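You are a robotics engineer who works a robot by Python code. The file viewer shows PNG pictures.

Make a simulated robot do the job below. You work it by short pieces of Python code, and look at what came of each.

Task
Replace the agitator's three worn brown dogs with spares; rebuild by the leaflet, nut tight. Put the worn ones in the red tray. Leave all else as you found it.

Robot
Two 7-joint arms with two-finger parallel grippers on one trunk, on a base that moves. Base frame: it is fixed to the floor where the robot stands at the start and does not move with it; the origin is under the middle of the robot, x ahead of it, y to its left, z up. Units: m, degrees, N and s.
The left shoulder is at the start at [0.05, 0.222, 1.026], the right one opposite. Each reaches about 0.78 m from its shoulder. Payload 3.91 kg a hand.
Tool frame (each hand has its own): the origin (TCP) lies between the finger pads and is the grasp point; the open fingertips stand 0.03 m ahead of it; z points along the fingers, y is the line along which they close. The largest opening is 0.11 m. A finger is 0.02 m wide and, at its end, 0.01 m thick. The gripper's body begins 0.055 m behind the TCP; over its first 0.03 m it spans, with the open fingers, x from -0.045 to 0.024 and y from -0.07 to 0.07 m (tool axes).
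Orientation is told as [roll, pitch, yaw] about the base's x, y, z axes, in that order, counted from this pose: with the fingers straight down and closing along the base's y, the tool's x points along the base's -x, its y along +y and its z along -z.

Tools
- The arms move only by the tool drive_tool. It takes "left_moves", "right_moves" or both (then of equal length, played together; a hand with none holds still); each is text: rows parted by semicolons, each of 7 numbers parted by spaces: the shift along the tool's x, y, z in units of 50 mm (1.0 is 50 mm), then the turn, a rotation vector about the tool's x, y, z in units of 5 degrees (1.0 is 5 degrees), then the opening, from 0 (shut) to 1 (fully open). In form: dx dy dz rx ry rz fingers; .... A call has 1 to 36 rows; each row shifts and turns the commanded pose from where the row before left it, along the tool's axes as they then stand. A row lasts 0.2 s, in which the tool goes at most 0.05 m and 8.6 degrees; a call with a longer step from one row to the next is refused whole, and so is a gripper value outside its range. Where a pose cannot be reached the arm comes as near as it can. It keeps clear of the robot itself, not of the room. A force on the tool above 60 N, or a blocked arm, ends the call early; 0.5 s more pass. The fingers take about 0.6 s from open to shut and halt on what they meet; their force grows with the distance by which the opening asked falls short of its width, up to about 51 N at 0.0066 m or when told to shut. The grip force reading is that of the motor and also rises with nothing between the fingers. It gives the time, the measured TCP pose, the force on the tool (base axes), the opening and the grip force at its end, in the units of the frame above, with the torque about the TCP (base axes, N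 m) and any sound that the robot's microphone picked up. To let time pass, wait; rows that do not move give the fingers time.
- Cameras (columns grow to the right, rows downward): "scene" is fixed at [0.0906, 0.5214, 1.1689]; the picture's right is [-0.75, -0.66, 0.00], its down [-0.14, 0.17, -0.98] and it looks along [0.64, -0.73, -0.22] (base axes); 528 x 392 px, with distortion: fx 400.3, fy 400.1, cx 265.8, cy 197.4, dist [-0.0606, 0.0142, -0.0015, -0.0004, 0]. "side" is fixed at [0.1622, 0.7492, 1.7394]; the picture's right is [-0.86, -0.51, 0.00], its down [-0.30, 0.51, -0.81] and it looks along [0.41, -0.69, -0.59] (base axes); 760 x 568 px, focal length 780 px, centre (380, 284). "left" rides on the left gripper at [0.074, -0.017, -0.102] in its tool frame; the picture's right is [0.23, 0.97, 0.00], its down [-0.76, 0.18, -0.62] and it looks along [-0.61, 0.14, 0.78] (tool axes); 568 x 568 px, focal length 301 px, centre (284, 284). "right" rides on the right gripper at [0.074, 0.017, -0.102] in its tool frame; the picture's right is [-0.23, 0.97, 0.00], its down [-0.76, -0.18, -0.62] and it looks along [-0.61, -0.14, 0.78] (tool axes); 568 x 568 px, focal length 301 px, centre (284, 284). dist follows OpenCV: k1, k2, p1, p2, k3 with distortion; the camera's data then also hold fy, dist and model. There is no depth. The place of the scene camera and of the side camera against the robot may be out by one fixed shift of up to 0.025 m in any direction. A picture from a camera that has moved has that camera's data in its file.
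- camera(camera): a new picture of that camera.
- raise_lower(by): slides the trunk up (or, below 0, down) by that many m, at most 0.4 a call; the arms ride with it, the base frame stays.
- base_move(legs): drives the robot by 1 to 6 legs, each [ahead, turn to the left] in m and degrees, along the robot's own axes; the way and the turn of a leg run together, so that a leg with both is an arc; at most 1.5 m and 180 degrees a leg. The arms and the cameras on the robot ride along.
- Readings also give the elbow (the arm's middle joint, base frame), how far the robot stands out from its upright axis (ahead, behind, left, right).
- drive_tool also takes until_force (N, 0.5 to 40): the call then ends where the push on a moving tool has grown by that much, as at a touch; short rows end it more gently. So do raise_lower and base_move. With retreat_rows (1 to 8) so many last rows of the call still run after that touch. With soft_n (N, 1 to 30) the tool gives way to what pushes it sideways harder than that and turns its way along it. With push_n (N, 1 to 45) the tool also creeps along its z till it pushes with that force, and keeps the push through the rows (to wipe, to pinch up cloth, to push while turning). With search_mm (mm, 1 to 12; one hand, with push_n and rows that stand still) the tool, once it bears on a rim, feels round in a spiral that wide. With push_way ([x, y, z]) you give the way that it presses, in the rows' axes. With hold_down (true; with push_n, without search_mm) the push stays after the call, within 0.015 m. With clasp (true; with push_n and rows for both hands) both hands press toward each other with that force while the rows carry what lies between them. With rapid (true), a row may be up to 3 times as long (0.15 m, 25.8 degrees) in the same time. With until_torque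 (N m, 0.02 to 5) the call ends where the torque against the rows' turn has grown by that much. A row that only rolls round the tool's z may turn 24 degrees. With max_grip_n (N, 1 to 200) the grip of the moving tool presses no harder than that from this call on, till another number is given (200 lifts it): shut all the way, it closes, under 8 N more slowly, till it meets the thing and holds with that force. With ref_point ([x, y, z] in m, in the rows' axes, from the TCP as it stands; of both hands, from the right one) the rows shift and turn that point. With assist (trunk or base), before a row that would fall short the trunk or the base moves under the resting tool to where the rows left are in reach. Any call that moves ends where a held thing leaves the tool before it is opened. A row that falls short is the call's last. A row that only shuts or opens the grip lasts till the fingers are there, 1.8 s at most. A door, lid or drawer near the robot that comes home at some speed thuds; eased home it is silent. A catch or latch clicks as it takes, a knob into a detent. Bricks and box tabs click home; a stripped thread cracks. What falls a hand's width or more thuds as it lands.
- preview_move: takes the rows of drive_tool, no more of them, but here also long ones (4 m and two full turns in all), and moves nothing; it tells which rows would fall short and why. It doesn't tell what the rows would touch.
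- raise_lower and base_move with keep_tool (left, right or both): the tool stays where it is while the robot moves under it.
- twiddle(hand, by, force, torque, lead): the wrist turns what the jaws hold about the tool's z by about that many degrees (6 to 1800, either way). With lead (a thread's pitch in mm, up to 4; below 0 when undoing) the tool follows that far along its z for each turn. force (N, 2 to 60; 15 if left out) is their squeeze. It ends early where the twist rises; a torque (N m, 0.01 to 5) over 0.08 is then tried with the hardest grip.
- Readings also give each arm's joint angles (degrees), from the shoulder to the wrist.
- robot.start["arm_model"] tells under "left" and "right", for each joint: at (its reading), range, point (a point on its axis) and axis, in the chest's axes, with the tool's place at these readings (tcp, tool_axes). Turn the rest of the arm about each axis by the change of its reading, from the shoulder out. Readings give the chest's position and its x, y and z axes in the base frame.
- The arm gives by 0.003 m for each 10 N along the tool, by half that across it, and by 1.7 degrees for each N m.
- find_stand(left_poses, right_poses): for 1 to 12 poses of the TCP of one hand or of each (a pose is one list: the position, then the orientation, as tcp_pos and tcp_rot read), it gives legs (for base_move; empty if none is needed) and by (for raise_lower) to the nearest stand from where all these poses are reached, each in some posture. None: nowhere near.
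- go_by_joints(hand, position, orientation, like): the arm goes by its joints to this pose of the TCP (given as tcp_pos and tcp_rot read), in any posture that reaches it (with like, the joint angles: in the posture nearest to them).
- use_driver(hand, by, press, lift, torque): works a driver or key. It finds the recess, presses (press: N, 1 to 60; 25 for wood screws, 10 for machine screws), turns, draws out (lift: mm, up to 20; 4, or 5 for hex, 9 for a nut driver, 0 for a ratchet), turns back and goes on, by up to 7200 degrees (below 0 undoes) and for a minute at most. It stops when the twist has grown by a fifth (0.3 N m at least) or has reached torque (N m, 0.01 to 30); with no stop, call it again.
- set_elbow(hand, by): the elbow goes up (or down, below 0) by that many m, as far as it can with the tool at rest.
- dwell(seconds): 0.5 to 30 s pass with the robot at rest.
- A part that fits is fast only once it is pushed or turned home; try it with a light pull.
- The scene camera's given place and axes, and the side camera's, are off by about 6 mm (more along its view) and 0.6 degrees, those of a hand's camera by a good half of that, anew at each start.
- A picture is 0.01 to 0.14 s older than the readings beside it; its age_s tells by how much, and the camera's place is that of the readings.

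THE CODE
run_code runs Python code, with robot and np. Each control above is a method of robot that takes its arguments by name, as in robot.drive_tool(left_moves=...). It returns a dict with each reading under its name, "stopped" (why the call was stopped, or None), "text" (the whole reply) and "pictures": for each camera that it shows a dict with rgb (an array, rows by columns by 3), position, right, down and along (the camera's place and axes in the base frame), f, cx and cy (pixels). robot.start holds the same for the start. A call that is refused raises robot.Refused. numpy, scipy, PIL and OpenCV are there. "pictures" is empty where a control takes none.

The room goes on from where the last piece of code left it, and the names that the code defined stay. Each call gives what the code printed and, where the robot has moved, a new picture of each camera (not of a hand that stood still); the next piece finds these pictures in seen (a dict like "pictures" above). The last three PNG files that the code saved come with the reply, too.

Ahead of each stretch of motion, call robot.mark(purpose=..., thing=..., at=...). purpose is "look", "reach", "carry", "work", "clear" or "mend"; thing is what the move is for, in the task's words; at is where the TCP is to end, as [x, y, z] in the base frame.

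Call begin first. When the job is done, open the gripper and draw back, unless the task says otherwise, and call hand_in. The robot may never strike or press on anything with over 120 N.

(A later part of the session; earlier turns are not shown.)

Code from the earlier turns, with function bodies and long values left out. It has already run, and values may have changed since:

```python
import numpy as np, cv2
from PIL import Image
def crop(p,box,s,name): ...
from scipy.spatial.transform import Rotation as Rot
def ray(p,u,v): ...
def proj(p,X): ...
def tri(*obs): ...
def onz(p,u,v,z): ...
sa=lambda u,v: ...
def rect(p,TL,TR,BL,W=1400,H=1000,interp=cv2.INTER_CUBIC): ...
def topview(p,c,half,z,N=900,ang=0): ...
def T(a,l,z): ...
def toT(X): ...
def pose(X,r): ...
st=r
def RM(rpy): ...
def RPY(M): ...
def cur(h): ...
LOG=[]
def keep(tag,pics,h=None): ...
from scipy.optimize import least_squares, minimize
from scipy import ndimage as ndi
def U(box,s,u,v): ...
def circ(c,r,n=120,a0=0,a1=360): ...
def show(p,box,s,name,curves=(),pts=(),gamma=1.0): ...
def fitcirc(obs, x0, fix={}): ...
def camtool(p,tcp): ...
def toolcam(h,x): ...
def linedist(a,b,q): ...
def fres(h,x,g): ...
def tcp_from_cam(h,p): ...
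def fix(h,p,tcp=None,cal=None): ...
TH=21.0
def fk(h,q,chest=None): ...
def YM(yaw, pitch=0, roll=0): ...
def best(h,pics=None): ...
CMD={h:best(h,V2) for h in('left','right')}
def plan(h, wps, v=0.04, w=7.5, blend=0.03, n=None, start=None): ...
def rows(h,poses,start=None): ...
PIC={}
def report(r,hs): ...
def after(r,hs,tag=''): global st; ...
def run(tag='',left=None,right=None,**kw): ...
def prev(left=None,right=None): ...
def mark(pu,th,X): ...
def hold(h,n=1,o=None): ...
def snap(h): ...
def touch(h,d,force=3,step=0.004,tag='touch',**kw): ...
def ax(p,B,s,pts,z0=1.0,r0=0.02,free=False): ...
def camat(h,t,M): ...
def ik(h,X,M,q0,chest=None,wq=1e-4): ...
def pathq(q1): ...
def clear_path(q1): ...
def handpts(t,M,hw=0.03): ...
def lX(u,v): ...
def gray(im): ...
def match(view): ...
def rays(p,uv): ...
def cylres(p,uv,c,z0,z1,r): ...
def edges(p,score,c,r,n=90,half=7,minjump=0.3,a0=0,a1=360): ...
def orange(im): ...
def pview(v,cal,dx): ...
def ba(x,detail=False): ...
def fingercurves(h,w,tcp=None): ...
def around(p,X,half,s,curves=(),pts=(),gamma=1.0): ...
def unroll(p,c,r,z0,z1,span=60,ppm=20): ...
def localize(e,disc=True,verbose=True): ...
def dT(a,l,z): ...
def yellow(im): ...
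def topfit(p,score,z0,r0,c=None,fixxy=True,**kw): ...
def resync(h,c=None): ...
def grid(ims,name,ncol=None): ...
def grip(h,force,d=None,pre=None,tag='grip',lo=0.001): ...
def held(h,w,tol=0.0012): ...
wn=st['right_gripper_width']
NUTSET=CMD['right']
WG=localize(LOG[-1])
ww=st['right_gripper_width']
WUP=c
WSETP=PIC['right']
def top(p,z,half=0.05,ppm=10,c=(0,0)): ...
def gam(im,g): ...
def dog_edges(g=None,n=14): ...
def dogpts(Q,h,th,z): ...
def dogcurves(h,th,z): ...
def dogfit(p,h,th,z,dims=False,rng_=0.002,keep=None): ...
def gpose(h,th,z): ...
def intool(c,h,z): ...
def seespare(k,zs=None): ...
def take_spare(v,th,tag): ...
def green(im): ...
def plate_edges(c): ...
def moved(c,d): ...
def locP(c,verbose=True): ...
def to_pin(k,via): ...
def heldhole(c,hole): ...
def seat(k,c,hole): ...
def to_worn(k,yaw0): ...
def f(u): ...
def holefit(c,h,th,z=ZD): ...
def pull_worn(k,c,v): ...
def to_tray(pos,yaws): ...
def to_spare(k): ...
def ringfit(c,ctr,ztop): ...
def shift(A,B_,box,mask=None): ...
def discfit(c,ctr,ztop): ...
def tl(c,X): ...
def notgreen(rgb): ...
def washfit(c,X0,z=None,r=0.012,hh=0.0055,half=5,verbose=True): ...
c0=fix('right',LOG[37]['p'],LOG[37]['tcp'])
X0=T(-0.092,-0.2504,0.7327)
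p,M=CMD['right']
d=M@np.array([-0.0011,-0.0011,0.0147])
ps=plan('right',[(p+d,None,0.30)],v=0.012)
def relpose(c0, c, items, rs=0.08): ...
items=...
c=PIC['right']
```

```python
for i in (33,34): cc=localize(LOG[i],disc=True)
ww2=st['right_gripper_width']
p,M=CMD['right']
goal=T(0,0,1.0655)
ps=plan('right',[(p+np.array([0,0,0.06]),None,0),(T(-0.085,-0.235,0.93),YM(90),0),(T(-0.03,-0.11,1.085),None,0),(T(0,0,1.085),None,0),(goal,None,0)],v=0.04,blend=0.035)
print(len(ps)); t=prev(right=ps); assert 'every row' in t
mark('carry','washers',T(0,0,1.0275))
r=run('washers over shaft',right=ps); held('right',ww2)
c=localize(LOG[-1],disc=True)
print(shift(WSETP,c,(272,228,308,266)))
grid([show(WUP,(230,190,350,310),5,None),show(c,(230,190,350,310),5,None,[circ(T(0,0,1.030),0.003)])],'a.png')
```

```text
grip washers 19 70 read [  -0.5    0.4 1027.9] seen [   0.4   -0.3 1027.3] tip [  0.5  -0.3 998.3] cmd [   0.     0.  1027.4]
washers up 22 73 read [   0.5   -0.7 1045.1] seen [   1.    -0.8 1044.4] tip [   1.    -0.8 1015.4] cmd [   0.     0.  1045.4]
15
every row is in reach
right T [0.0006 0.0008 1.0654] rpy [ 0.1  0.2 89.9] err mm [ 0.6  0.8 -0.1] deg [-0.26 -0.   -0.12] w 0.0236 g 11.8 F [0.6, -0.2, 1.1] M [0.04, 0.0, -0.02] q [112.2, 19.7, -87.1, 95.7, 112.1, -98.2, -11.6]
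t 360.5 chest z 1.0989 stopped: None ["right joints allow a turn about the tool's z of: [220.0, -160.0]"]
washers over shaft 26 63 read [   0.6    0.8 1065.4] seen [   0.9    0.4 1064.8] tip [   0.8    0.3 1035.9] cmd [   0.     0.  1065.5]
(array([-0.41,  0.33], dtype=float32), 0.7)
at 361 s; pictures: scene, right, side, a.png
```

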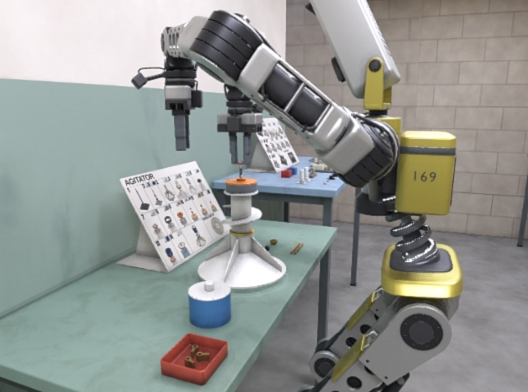

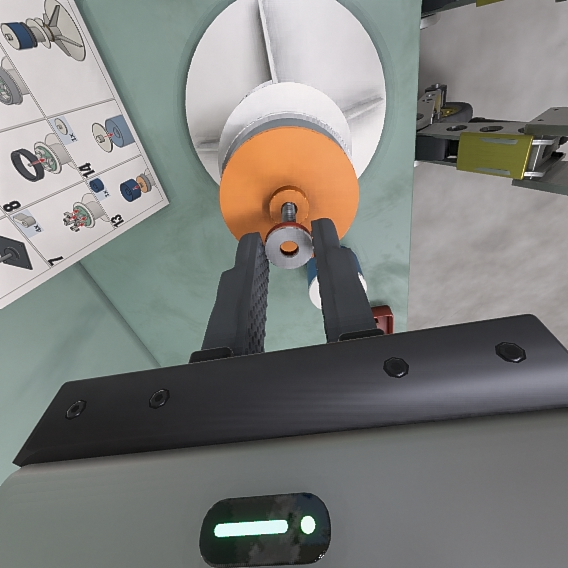

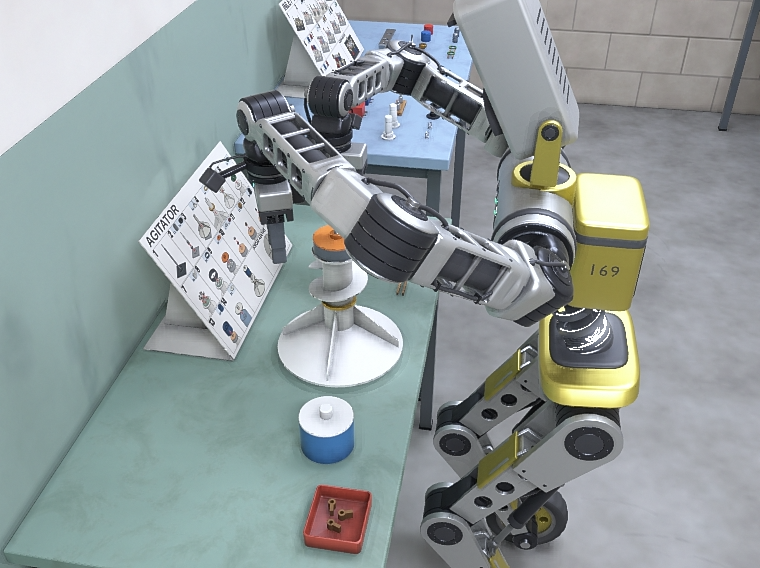

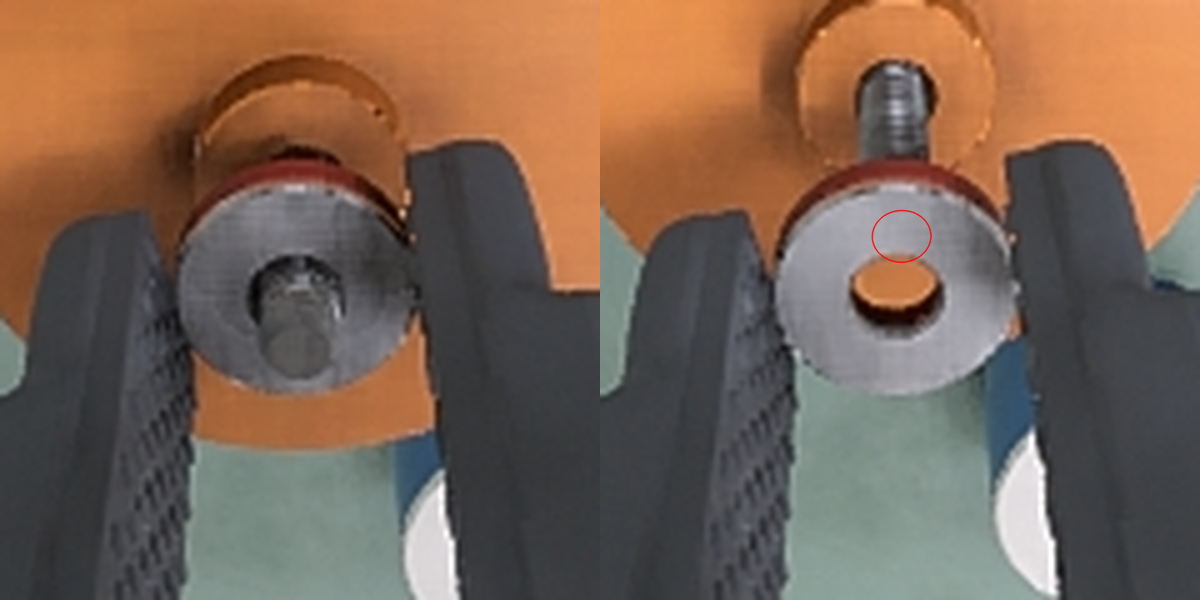

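```python
for i in (33,34,-1): cc=localize(LOG[i],disc=False)
c=localize(LOG[-1],disc=True); cw=localize(LOG[34],disc=True); cg=localize(LOG[33],disc=True)
def shaftl(x=0,y=0,z0=0.997,z1=1.03,c=c,r=0.004):
    C=T(x,y,0);v=c['position']-C;v[2]=0;v/=np.linalg.norm(v);n=np.array([-v[1],v[0],0])
    return [np.array([C+s*r*n+[0,0,z0],C+s*r*n+[0,0,z1]]) for s in(1,-1)]
ims=[]
for k in (cg,cw,c):
    t,M=k['tcp']; W=t+M@np.array([-0.0005,-0.0001,0.025])
    ims.append(show(k,(255,180,325,290),8,None,shaftl(c=k)+[circ(T(0,0,1.030),0.003),circ(W,0.0046),circ(W,0.012),circ(T(0,0,0.9972),0.012),circ(T(0,0,0.9972),0.0046)]))
grid(ims,'a.png')
```

```text
grip washers 19 0 read [  -0.5    0.4 1027.9] seen [  -0.1   -0.1 1027.8] tip [ -0.1  -0.1 998.8] cmd [   0.     0.  1027.4]
washers up 22 0 read [   0.5   -0.7 1045.1] seen [   0.4   -0.7 1045. ] tip [   0.5   -0.8 1016. ] cmd [   0.     0.  1045.4]
washers over shaft 26 0 read [   0.6    0.8 1065.4] seen [   0.7    0.7 1065.4] tip [   0.6    0.6 1036.4] cmd [   0.     0.  1065.5]
washers over shaft 26 63 read [   0.6    0.8 1065.4] seen [   0.9    0.4 1064.8] tip [   0.8    0.3 1035.9] cmd [   0.     0.  1065.5]
washers up 22 73 read [   0.5   -0.7 1045.1] seen [   1.    -0.8 1044.4] tip [   1.    -0.8 1015.4] cmd [   0.     0.  1045.4]
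grip washers 19 70 read [  -0.5    0.4 1027.9] seen [   0.4   -0.3 1027.3] tip [  0.5  -0.3 998.3] cmd [   0.     0.  1027.4]
at 361 s; pictures: a.png
```

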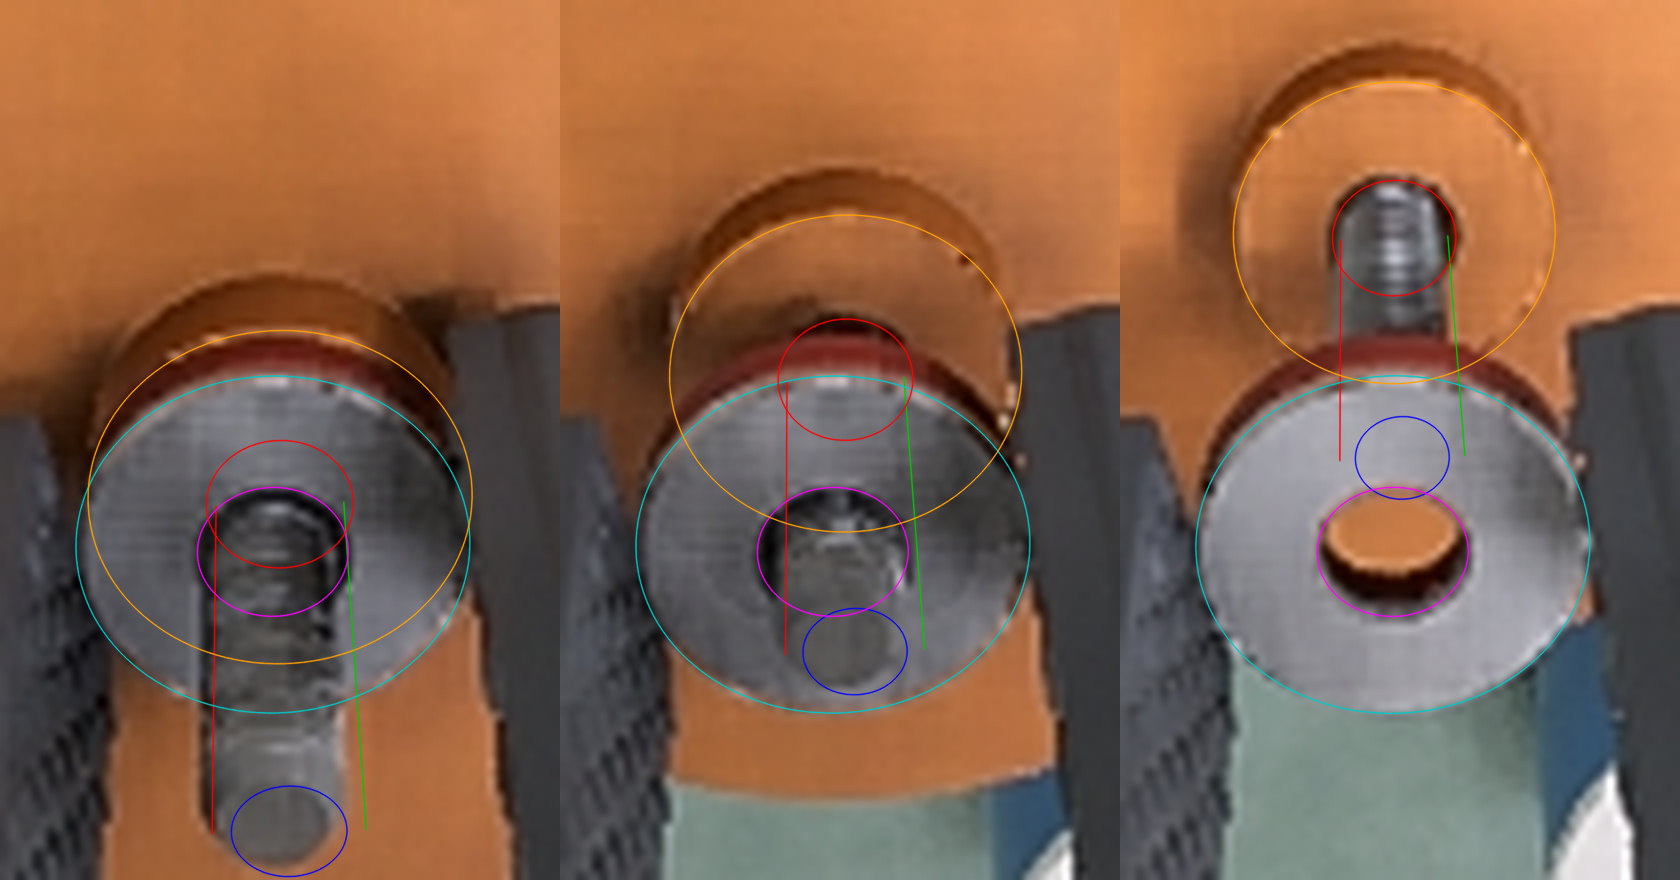

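```python
p,M=CMD['right']
p1=p+dT(-0.0002,-0.0008,0)
zs=np.r_[1.0645,np.arange(1.062,1.051,-0.0025),np.arange(1.049,1.0245,-0.004),1.0245]
ps=[(np.array([p1[0],p1[1],z]),M,0.0) for z in zs]
r=run('washers home',right=ps,until_force=3)
c=localize(LOG[-1],disc=True)
grid([show(WG,(230,190,350,310),6,None),show(c,(230,190,350,310),6,None)],'a.png')
```

```text
right T [-0.0004 -0.001   1.0274] rpy [ 0.1  0.2 89.9] err mm [-0.2 -0.2  2.9] deg [-0.25 -0.   -0.13] w 0.0236 g 10.8 F [0.0, 0.4, -0.2] M [0.02, 0.02, 0.02] q [108.3, 20.8, -89.0, 99.4, 108.3, -94.7, -10.2]
t 363.9 chest z 1.0988 stopped: stopped in row 14 (right hand): the force on the tool changed by as much as was asked; the commanded pose now lies on the row's line, as far along as the tool got ["right joints allow a turn about the tool's z of: [220.0, -160.0]", "stopped in row 14 (right hand): the force on the tool changed by as much as was asked; the commanded pose now lies on the row's line, as far along as the tool got"]
washers home 19 71 read [  -0.4   -1.  1027.4] seen [   0.5   -0.9 1027.1] tip [  0.5  -0.9 998.1] cmd [  -0.2   -0.8 1024.5]
at 364 s; pictures: scene, right, side, a.png
```

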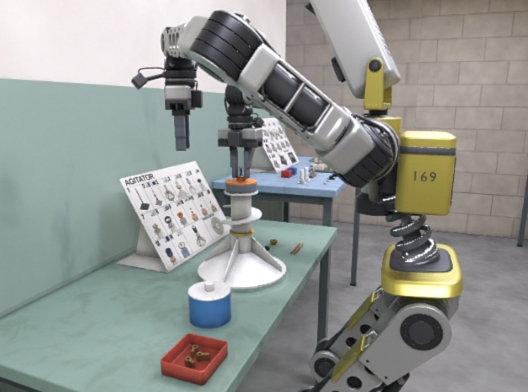

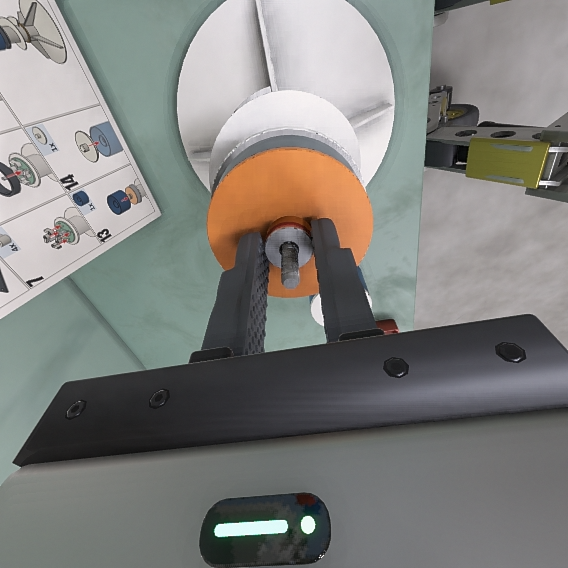

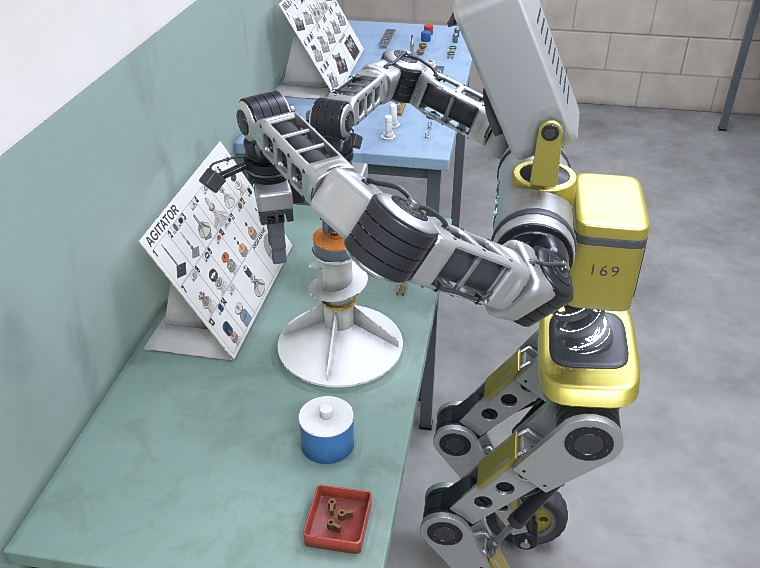

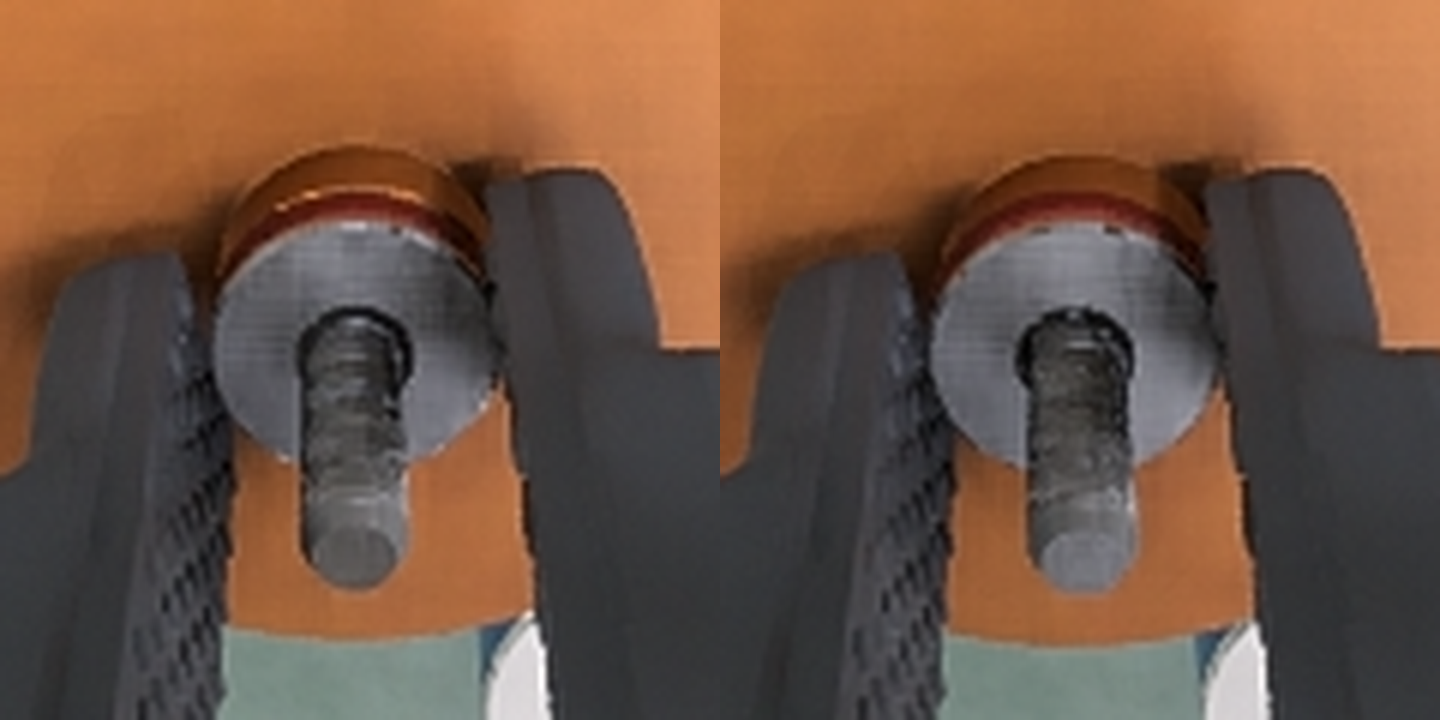

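```python
CMD['right']=(np.array([p1[0],p1[1],1.0274]),M)
mark('clear','washers',T(0,0,1.075))
r=run('release washers 2',right=hold('right',2,0.32))
WASH2=PIC['right']
print('NUTSET',toT(NUTSET[0]) if isinstance(NUTSET,tuple) else toT(NUTSET))
for i in (17,18,19,20,23,26,27,28,29,30,31):
    e=LOG[i]; print(i,e['tag'],toT(e['tcp'][0]).round(4),round(e['w'],4),RPY(Rot.from_euler('z',-TH,degrees=True).as_matrix()@e['tcp'][1]).round(1))
goal=T(0.0,-0.275,0.772)
ps=plan('right',[(T(0,0,1.080),YM(90),None),(T(0,-0.12,1.075),None,None),(T(0,-0.26,0.93),None,None),(T(0,-0.275,0.82),None,None),(goal,None,None)],v=0.04,blend=0.03)
print(len(ps)); t=prev(right=ps)
assert 'every row' in t
mark('reach','nut',T(0,-0.275,0.7547))
r=run('over nut',right=ps)
c=PIC['right']
c0=fix('right',LOG[31]['p'],LOG[31]['tcp'])
grid([show(c0,(200,150,380,330),4,None),show(c,(200,150,380,330),4,None)],'a.png')
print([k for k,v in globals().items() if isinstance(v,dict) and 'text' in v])
```

```text
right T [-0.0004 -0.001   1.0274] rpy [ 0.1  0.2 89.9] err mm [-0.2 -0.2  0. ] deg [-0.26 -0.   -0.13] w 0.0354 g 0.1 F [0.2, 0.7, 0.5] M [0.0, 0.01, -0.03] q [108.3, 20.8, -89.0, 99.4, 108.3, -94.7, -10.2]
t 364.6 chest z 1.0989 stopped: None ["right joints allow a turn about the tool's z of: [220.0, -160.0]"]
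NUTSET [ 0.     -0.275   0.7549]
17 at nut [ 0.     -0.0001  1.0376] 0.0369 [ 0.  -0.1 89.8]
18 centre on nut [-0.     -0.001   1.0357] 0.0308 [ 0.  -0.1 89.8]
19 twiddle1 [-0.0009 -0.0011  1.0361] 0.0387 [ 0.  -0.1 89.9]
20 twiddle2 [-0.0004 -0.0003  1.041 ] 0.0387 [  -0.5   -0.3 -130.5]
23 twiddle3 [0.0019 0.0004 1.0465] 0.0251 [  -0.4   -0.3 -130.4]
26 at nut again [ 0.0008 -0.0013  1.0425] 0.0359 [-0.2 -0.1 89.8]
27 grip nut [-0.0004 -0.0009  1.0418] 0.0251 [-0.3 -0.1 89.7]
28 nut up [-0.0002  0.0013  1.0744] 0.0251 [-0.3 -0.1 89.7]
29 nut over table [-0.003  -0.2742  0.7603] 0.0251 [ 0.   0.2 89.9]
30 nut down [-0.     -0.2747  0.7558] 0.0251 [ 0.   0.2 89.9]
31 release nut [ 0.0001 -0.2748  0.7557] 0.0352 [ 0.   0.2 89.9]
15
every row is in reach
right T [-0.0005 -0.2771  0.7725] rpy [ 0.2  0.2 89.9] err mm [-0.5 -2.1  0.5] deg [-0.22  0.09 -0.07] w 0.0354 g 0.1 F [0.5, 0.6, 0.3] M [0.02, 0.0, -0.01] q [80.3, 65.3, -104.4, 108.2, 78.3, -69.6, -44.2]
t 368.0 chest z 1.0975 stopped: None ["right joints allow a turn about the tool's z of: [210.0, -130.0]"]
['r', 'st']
at 368 s; pictures: scene, right, side, a.png
```

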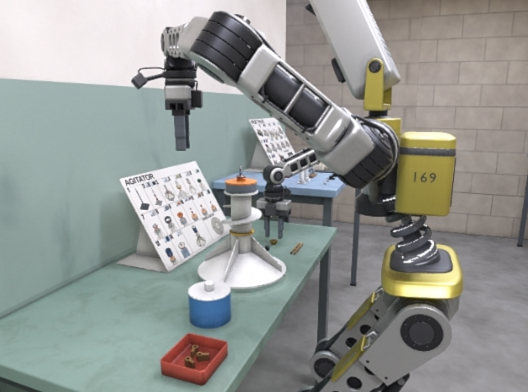

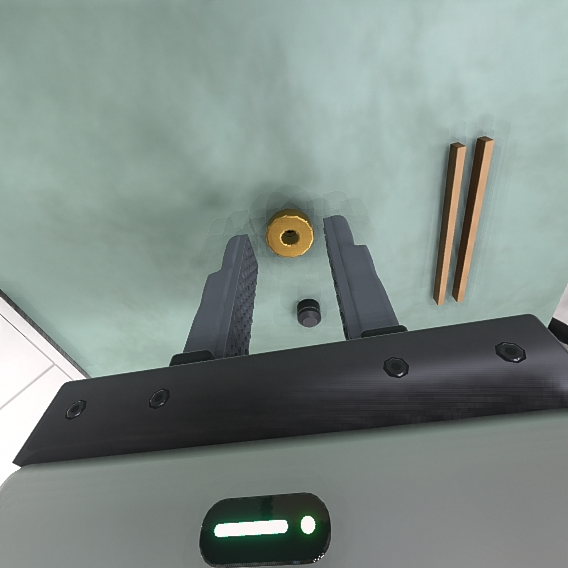

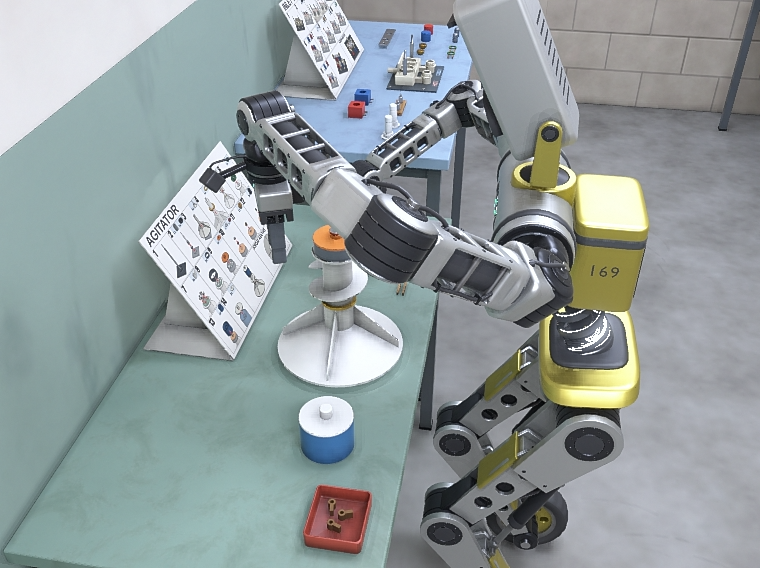

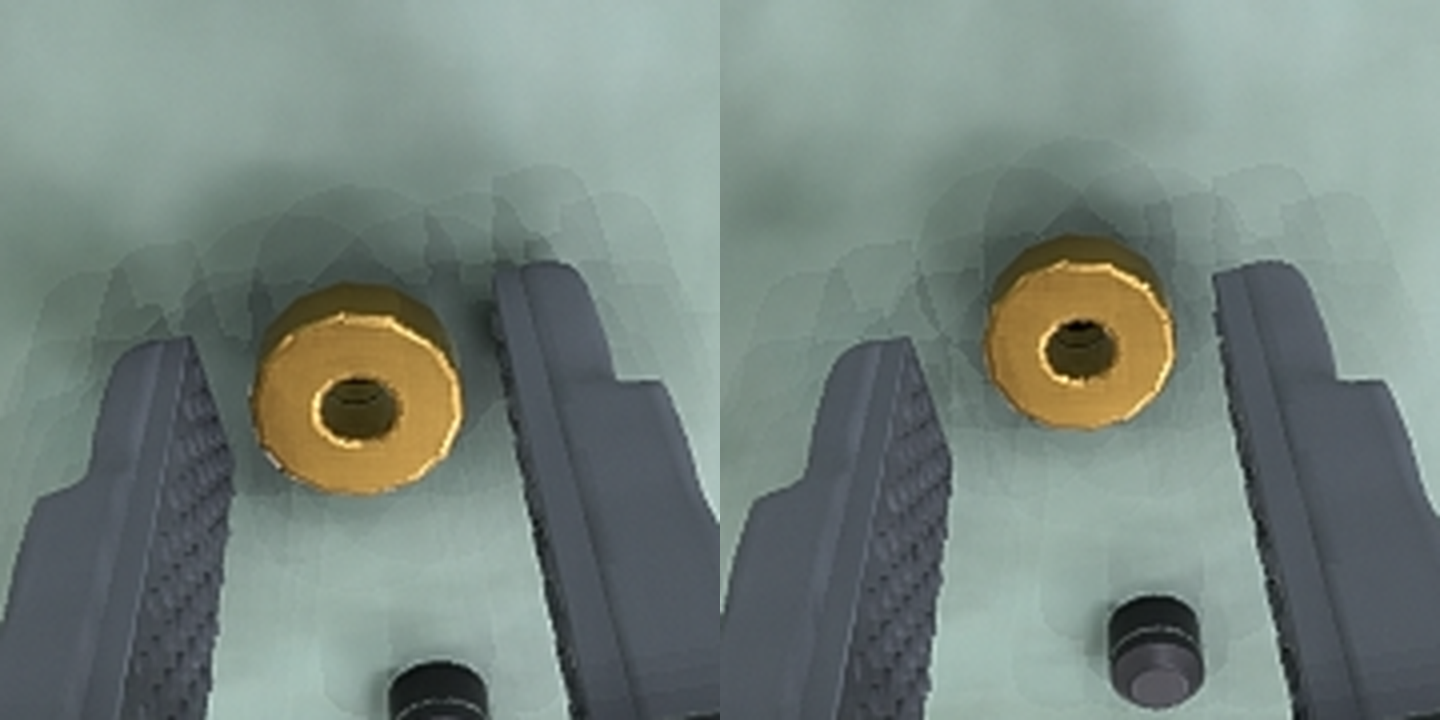

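```python
N0=T(0,-0.275,0.7345)
Xa,_=washfit(c0,N0,r=0.0129,hh=0.009); Xa2,_=washfit(c0,N0,z=0.7347,r=0.0129,hh=0.009)
Xb,_=washfit(c,N0,r=0.0129,hh=0.009); Xb2,_=washfit(c,N0,z=0.7347,r=0.0129,hh=0.009)
grid([show(c0,(240,190,340,290),7,None,[circ(Xa2,0.0129),circ(Xa2,0.0046),circ(Xa2-np.array([0,0,0.009]),0.0129)]),show(c,(240,190,340,290),7,None,[circ(Xb2,0.0129),circ(Xb2,0.0046),circ(Xb2-np.array([0,0,0.009]),0.0129)])],'a.png')
for i in (18,27,28): cc=localize(LOG[i],disc=True)
grid([show(fix('right',LOG[i]['p'],LOG[i]['tcp']),(230,190,350,310),5,None) for i in (18,27,28)],'b.png')
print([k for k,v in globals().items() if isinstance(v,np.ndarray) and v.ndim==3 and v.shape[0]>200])
import os;print(os.listdir('.'))
```

```text
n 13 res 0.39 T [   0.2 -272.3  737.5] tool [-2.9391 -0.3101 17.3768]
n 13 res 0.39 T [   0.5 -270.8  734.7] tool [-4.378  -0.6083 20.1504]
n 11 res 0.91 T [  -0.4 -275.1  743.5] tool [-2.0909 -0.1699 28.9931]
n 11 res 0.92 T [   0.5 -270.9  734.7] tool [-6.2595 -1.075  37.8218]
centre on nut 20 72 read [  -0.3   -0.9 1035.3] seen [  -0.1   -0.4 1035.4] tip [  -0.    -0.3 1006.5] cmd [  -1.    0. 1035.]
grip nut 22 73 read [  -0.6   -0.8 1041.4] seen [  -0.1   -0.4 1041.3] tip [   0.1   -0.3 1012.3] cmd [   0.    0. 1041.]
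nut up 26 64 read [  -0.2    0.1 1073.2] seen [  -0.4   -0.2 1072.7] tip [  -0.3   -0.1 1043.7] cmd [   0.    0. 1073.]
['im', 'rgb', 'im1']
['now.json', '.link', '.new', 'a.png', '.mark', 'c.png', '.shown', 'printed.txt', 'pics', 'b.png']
at 368 s; pictures: a.png, b.png
```

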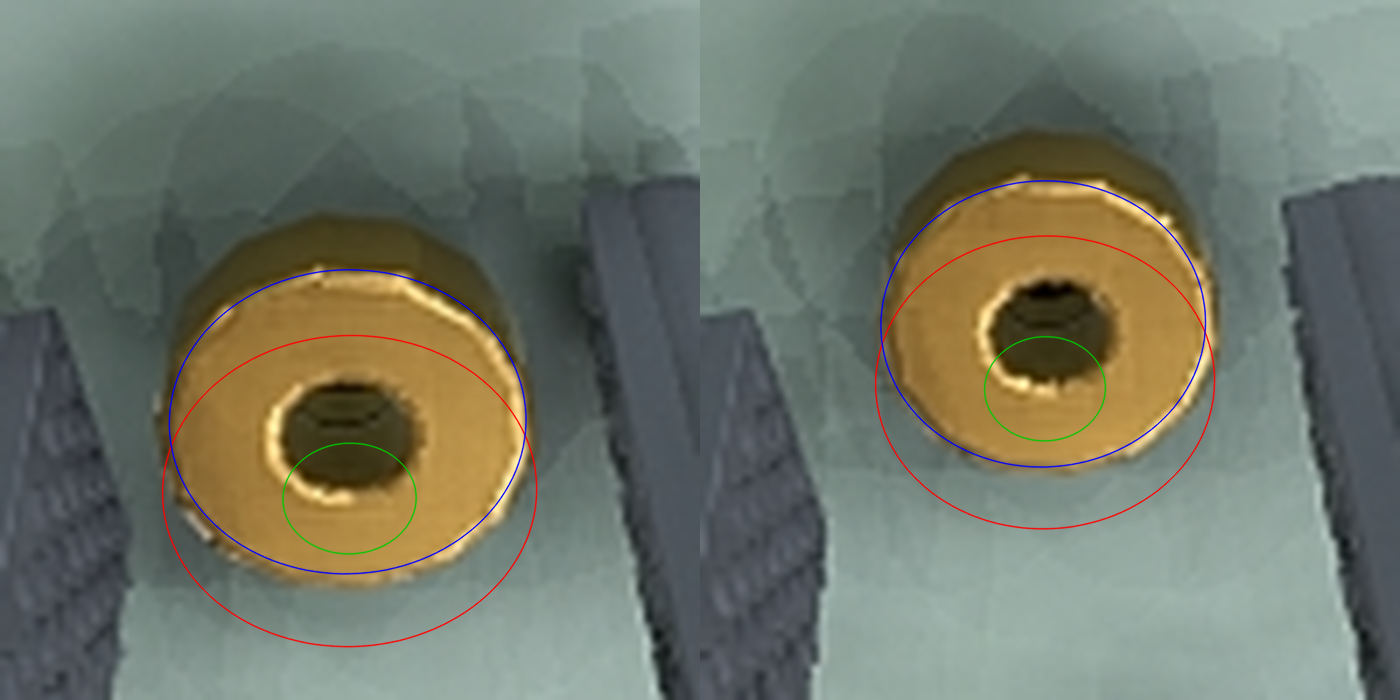

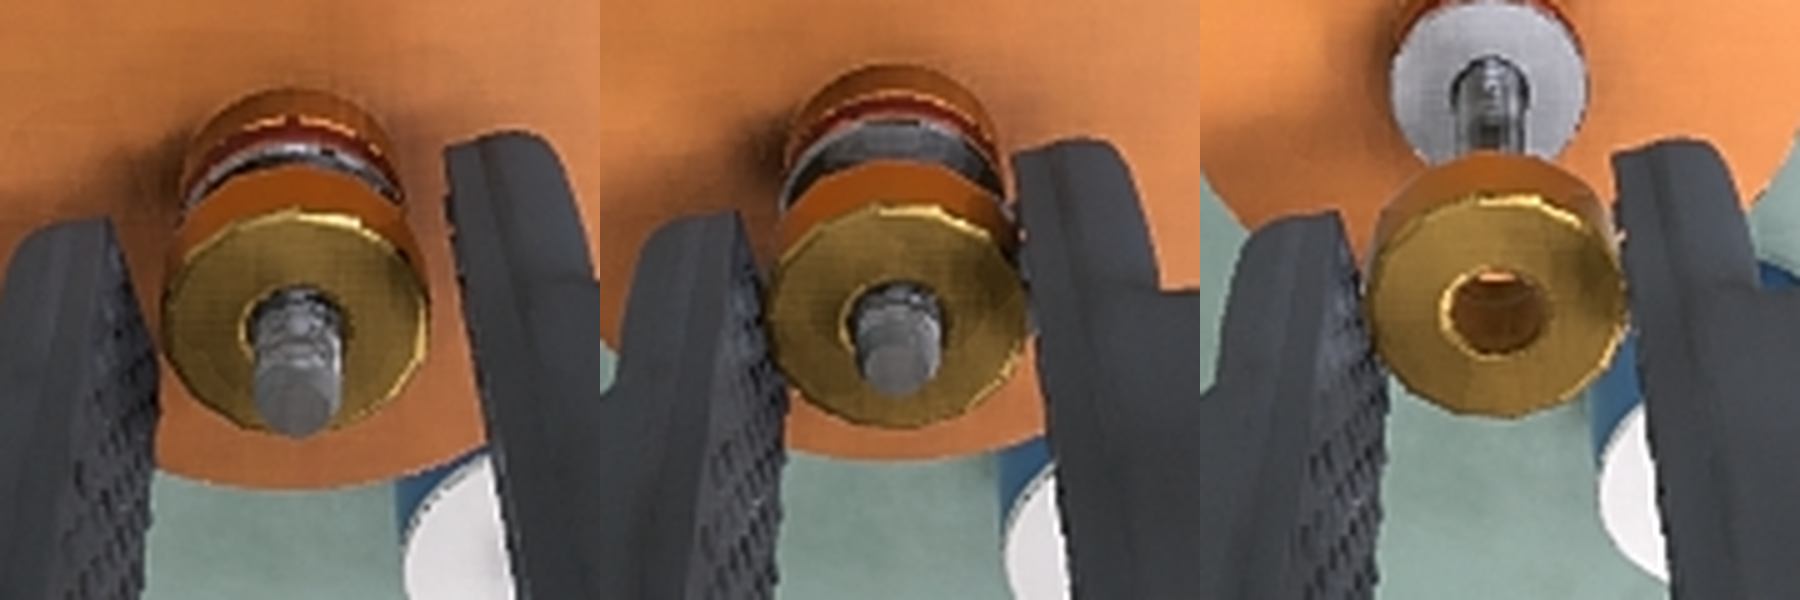

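```python
def yellow(rgb):
    f=rgb.astype(float); return ndi.gaussian_filter((f[...,0]-f[...,2])/(f.sum(2)/3+5)/0.8,0.4)
def cylfit(c,X0,score,z=None,r=0.012,hh=0.0055,half=6,mj=0.5,verbose=True):
    X=np.array(X0,float)
    for it in range(2):
        e=edges(c,score(c['rgb']),X-np.array([0,0,hh/2]),r*1.05,half=half,minjump=mj)
        def f(u):
            zz=u[2] if z is None else z
            return np.r_[cylres(c,e,u[:2],zz-hh,zz,r)/0.00015,(u[2]-X0[2])/0.01]
        s=least_squares(f,X,x_scale=1e-3,loss='cauchy');X=s.x.copy()
        if z is not None: X[2]=z
    if verbose: print('n',len(e),'res',np.median(abs(s.fun)).round(2),'T',toT(X)*1e3,'tool',tl(c,X)*1e3)
    return X
kw=dict(r=0.0129,hh=0.008,half=8)
Xa=cylfit(c0,N0,yellow,**kw); Xa2=cylfit(c0,N0,yellow,z=0.7347,**kw)
Xb=cylfit(c,N0,yellow,**kw); Xb2=cylfit(c,N0,yellow,z=0.7347,**kw)
grid([show(c0,(240,190,340,290),7,None,[circ(Xa2,0.0129),circ(Xa2,0.0046),circ(Xa2-np.array([0,0,0.008]),0.0129)]),show(c,(240,190,340,290),7,None,[circ(Xb2,0.0129),circ(Xb2,0.0046),circ(Xb2-np.array([0,0,0.008]),0.0129)])],'a.png')
# the leaflet, steps 9 to 14, from an earlier hand picture
for i in range(0,12): print(i,LOG[i]['tag'],LOG[i]['cam'])
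```

```text
n 90 res 1.08 T [  -0.1 -273.5  731.2] tool [-1.7367 -0.014  23.6223]
n 90 res 2.68 T [  -0.3 -275.2  734.7] tool [ 0.0105  0.2042 20.1659]
n 90 res 0.78 T [  -0.7 -273.1  730.5] tool [-4.06    0.1262 42.0181]
n 90 res 2.81 T [  -1.3 -275.8  734.7] tool [-1.3377  0.7568 37.8415]
0 v2 right
1 v2 left
2 above lid left
3 grip lid left
4 lift lid left
5 cup over table left
6 touch left
7 release cup left
8 left waits left
9 leaflet right
10 right beside axis right
11 above cap right
at 368 s; pictures: a.png
```

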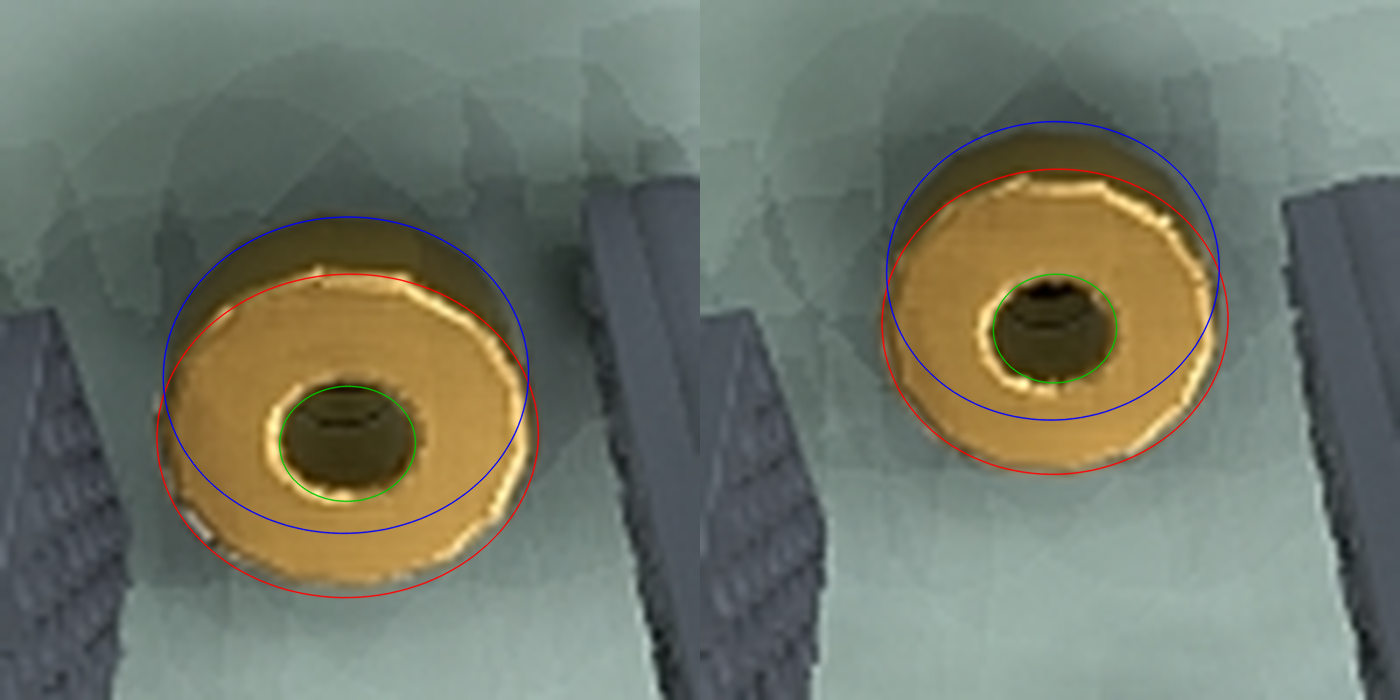

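```python
p,M=CMD['right']
d=M@np.array([-0.0021,0.0001,0.0190])
ps=plan('right',[(p+d,None,0.31)],v=0.012)
ps.append((ps[-1][0],ps[-1][1],0.0))
r=run('regrip nut',right=ps,max_grip_n=20)
c=PIC['right']; print(wn)
Xb=cylfit(c,N0,yellow,**kw)
grid([show(fix('right',LOG[27]['p'],LOG[27]['tcp']),(230,190,350,310),5,None),show(c,(230,190,350,310),5,None),show(c0,(230,190,350,310),5,None)],'a.png')
Image.fromarray(LOG[9]['p']['rgb']).resize((1704,1704),Image.LANCZOS).save('b.png')
```

```text
right T [-0.0004 -0.2747  0.754 ] rpy [ 0.2  0.3 89.9] err mm [-0.3 -1.8  1. ] deg [-0.3   0.06 -0.12] w 0.0252 g 13.2 F [-0.2, -0.1, 0.2] M [0.0, 0.01, 0.04] q [77.9, 63.8, -105.0, 106.5, 76.7, -67.3, -43.6]
t 369.8 chest z 1.0974 stopped: None ["right joints allow a turn about the tool's z of: [210.0, -130.0]"]
0.0251
n 90 res 1.08 T [  -0.4 -273.3  731.4] tool [-1.4759 -0.0881 22.6729]
at 370 s; pictures: scene, right, side, a.png, b.png
```

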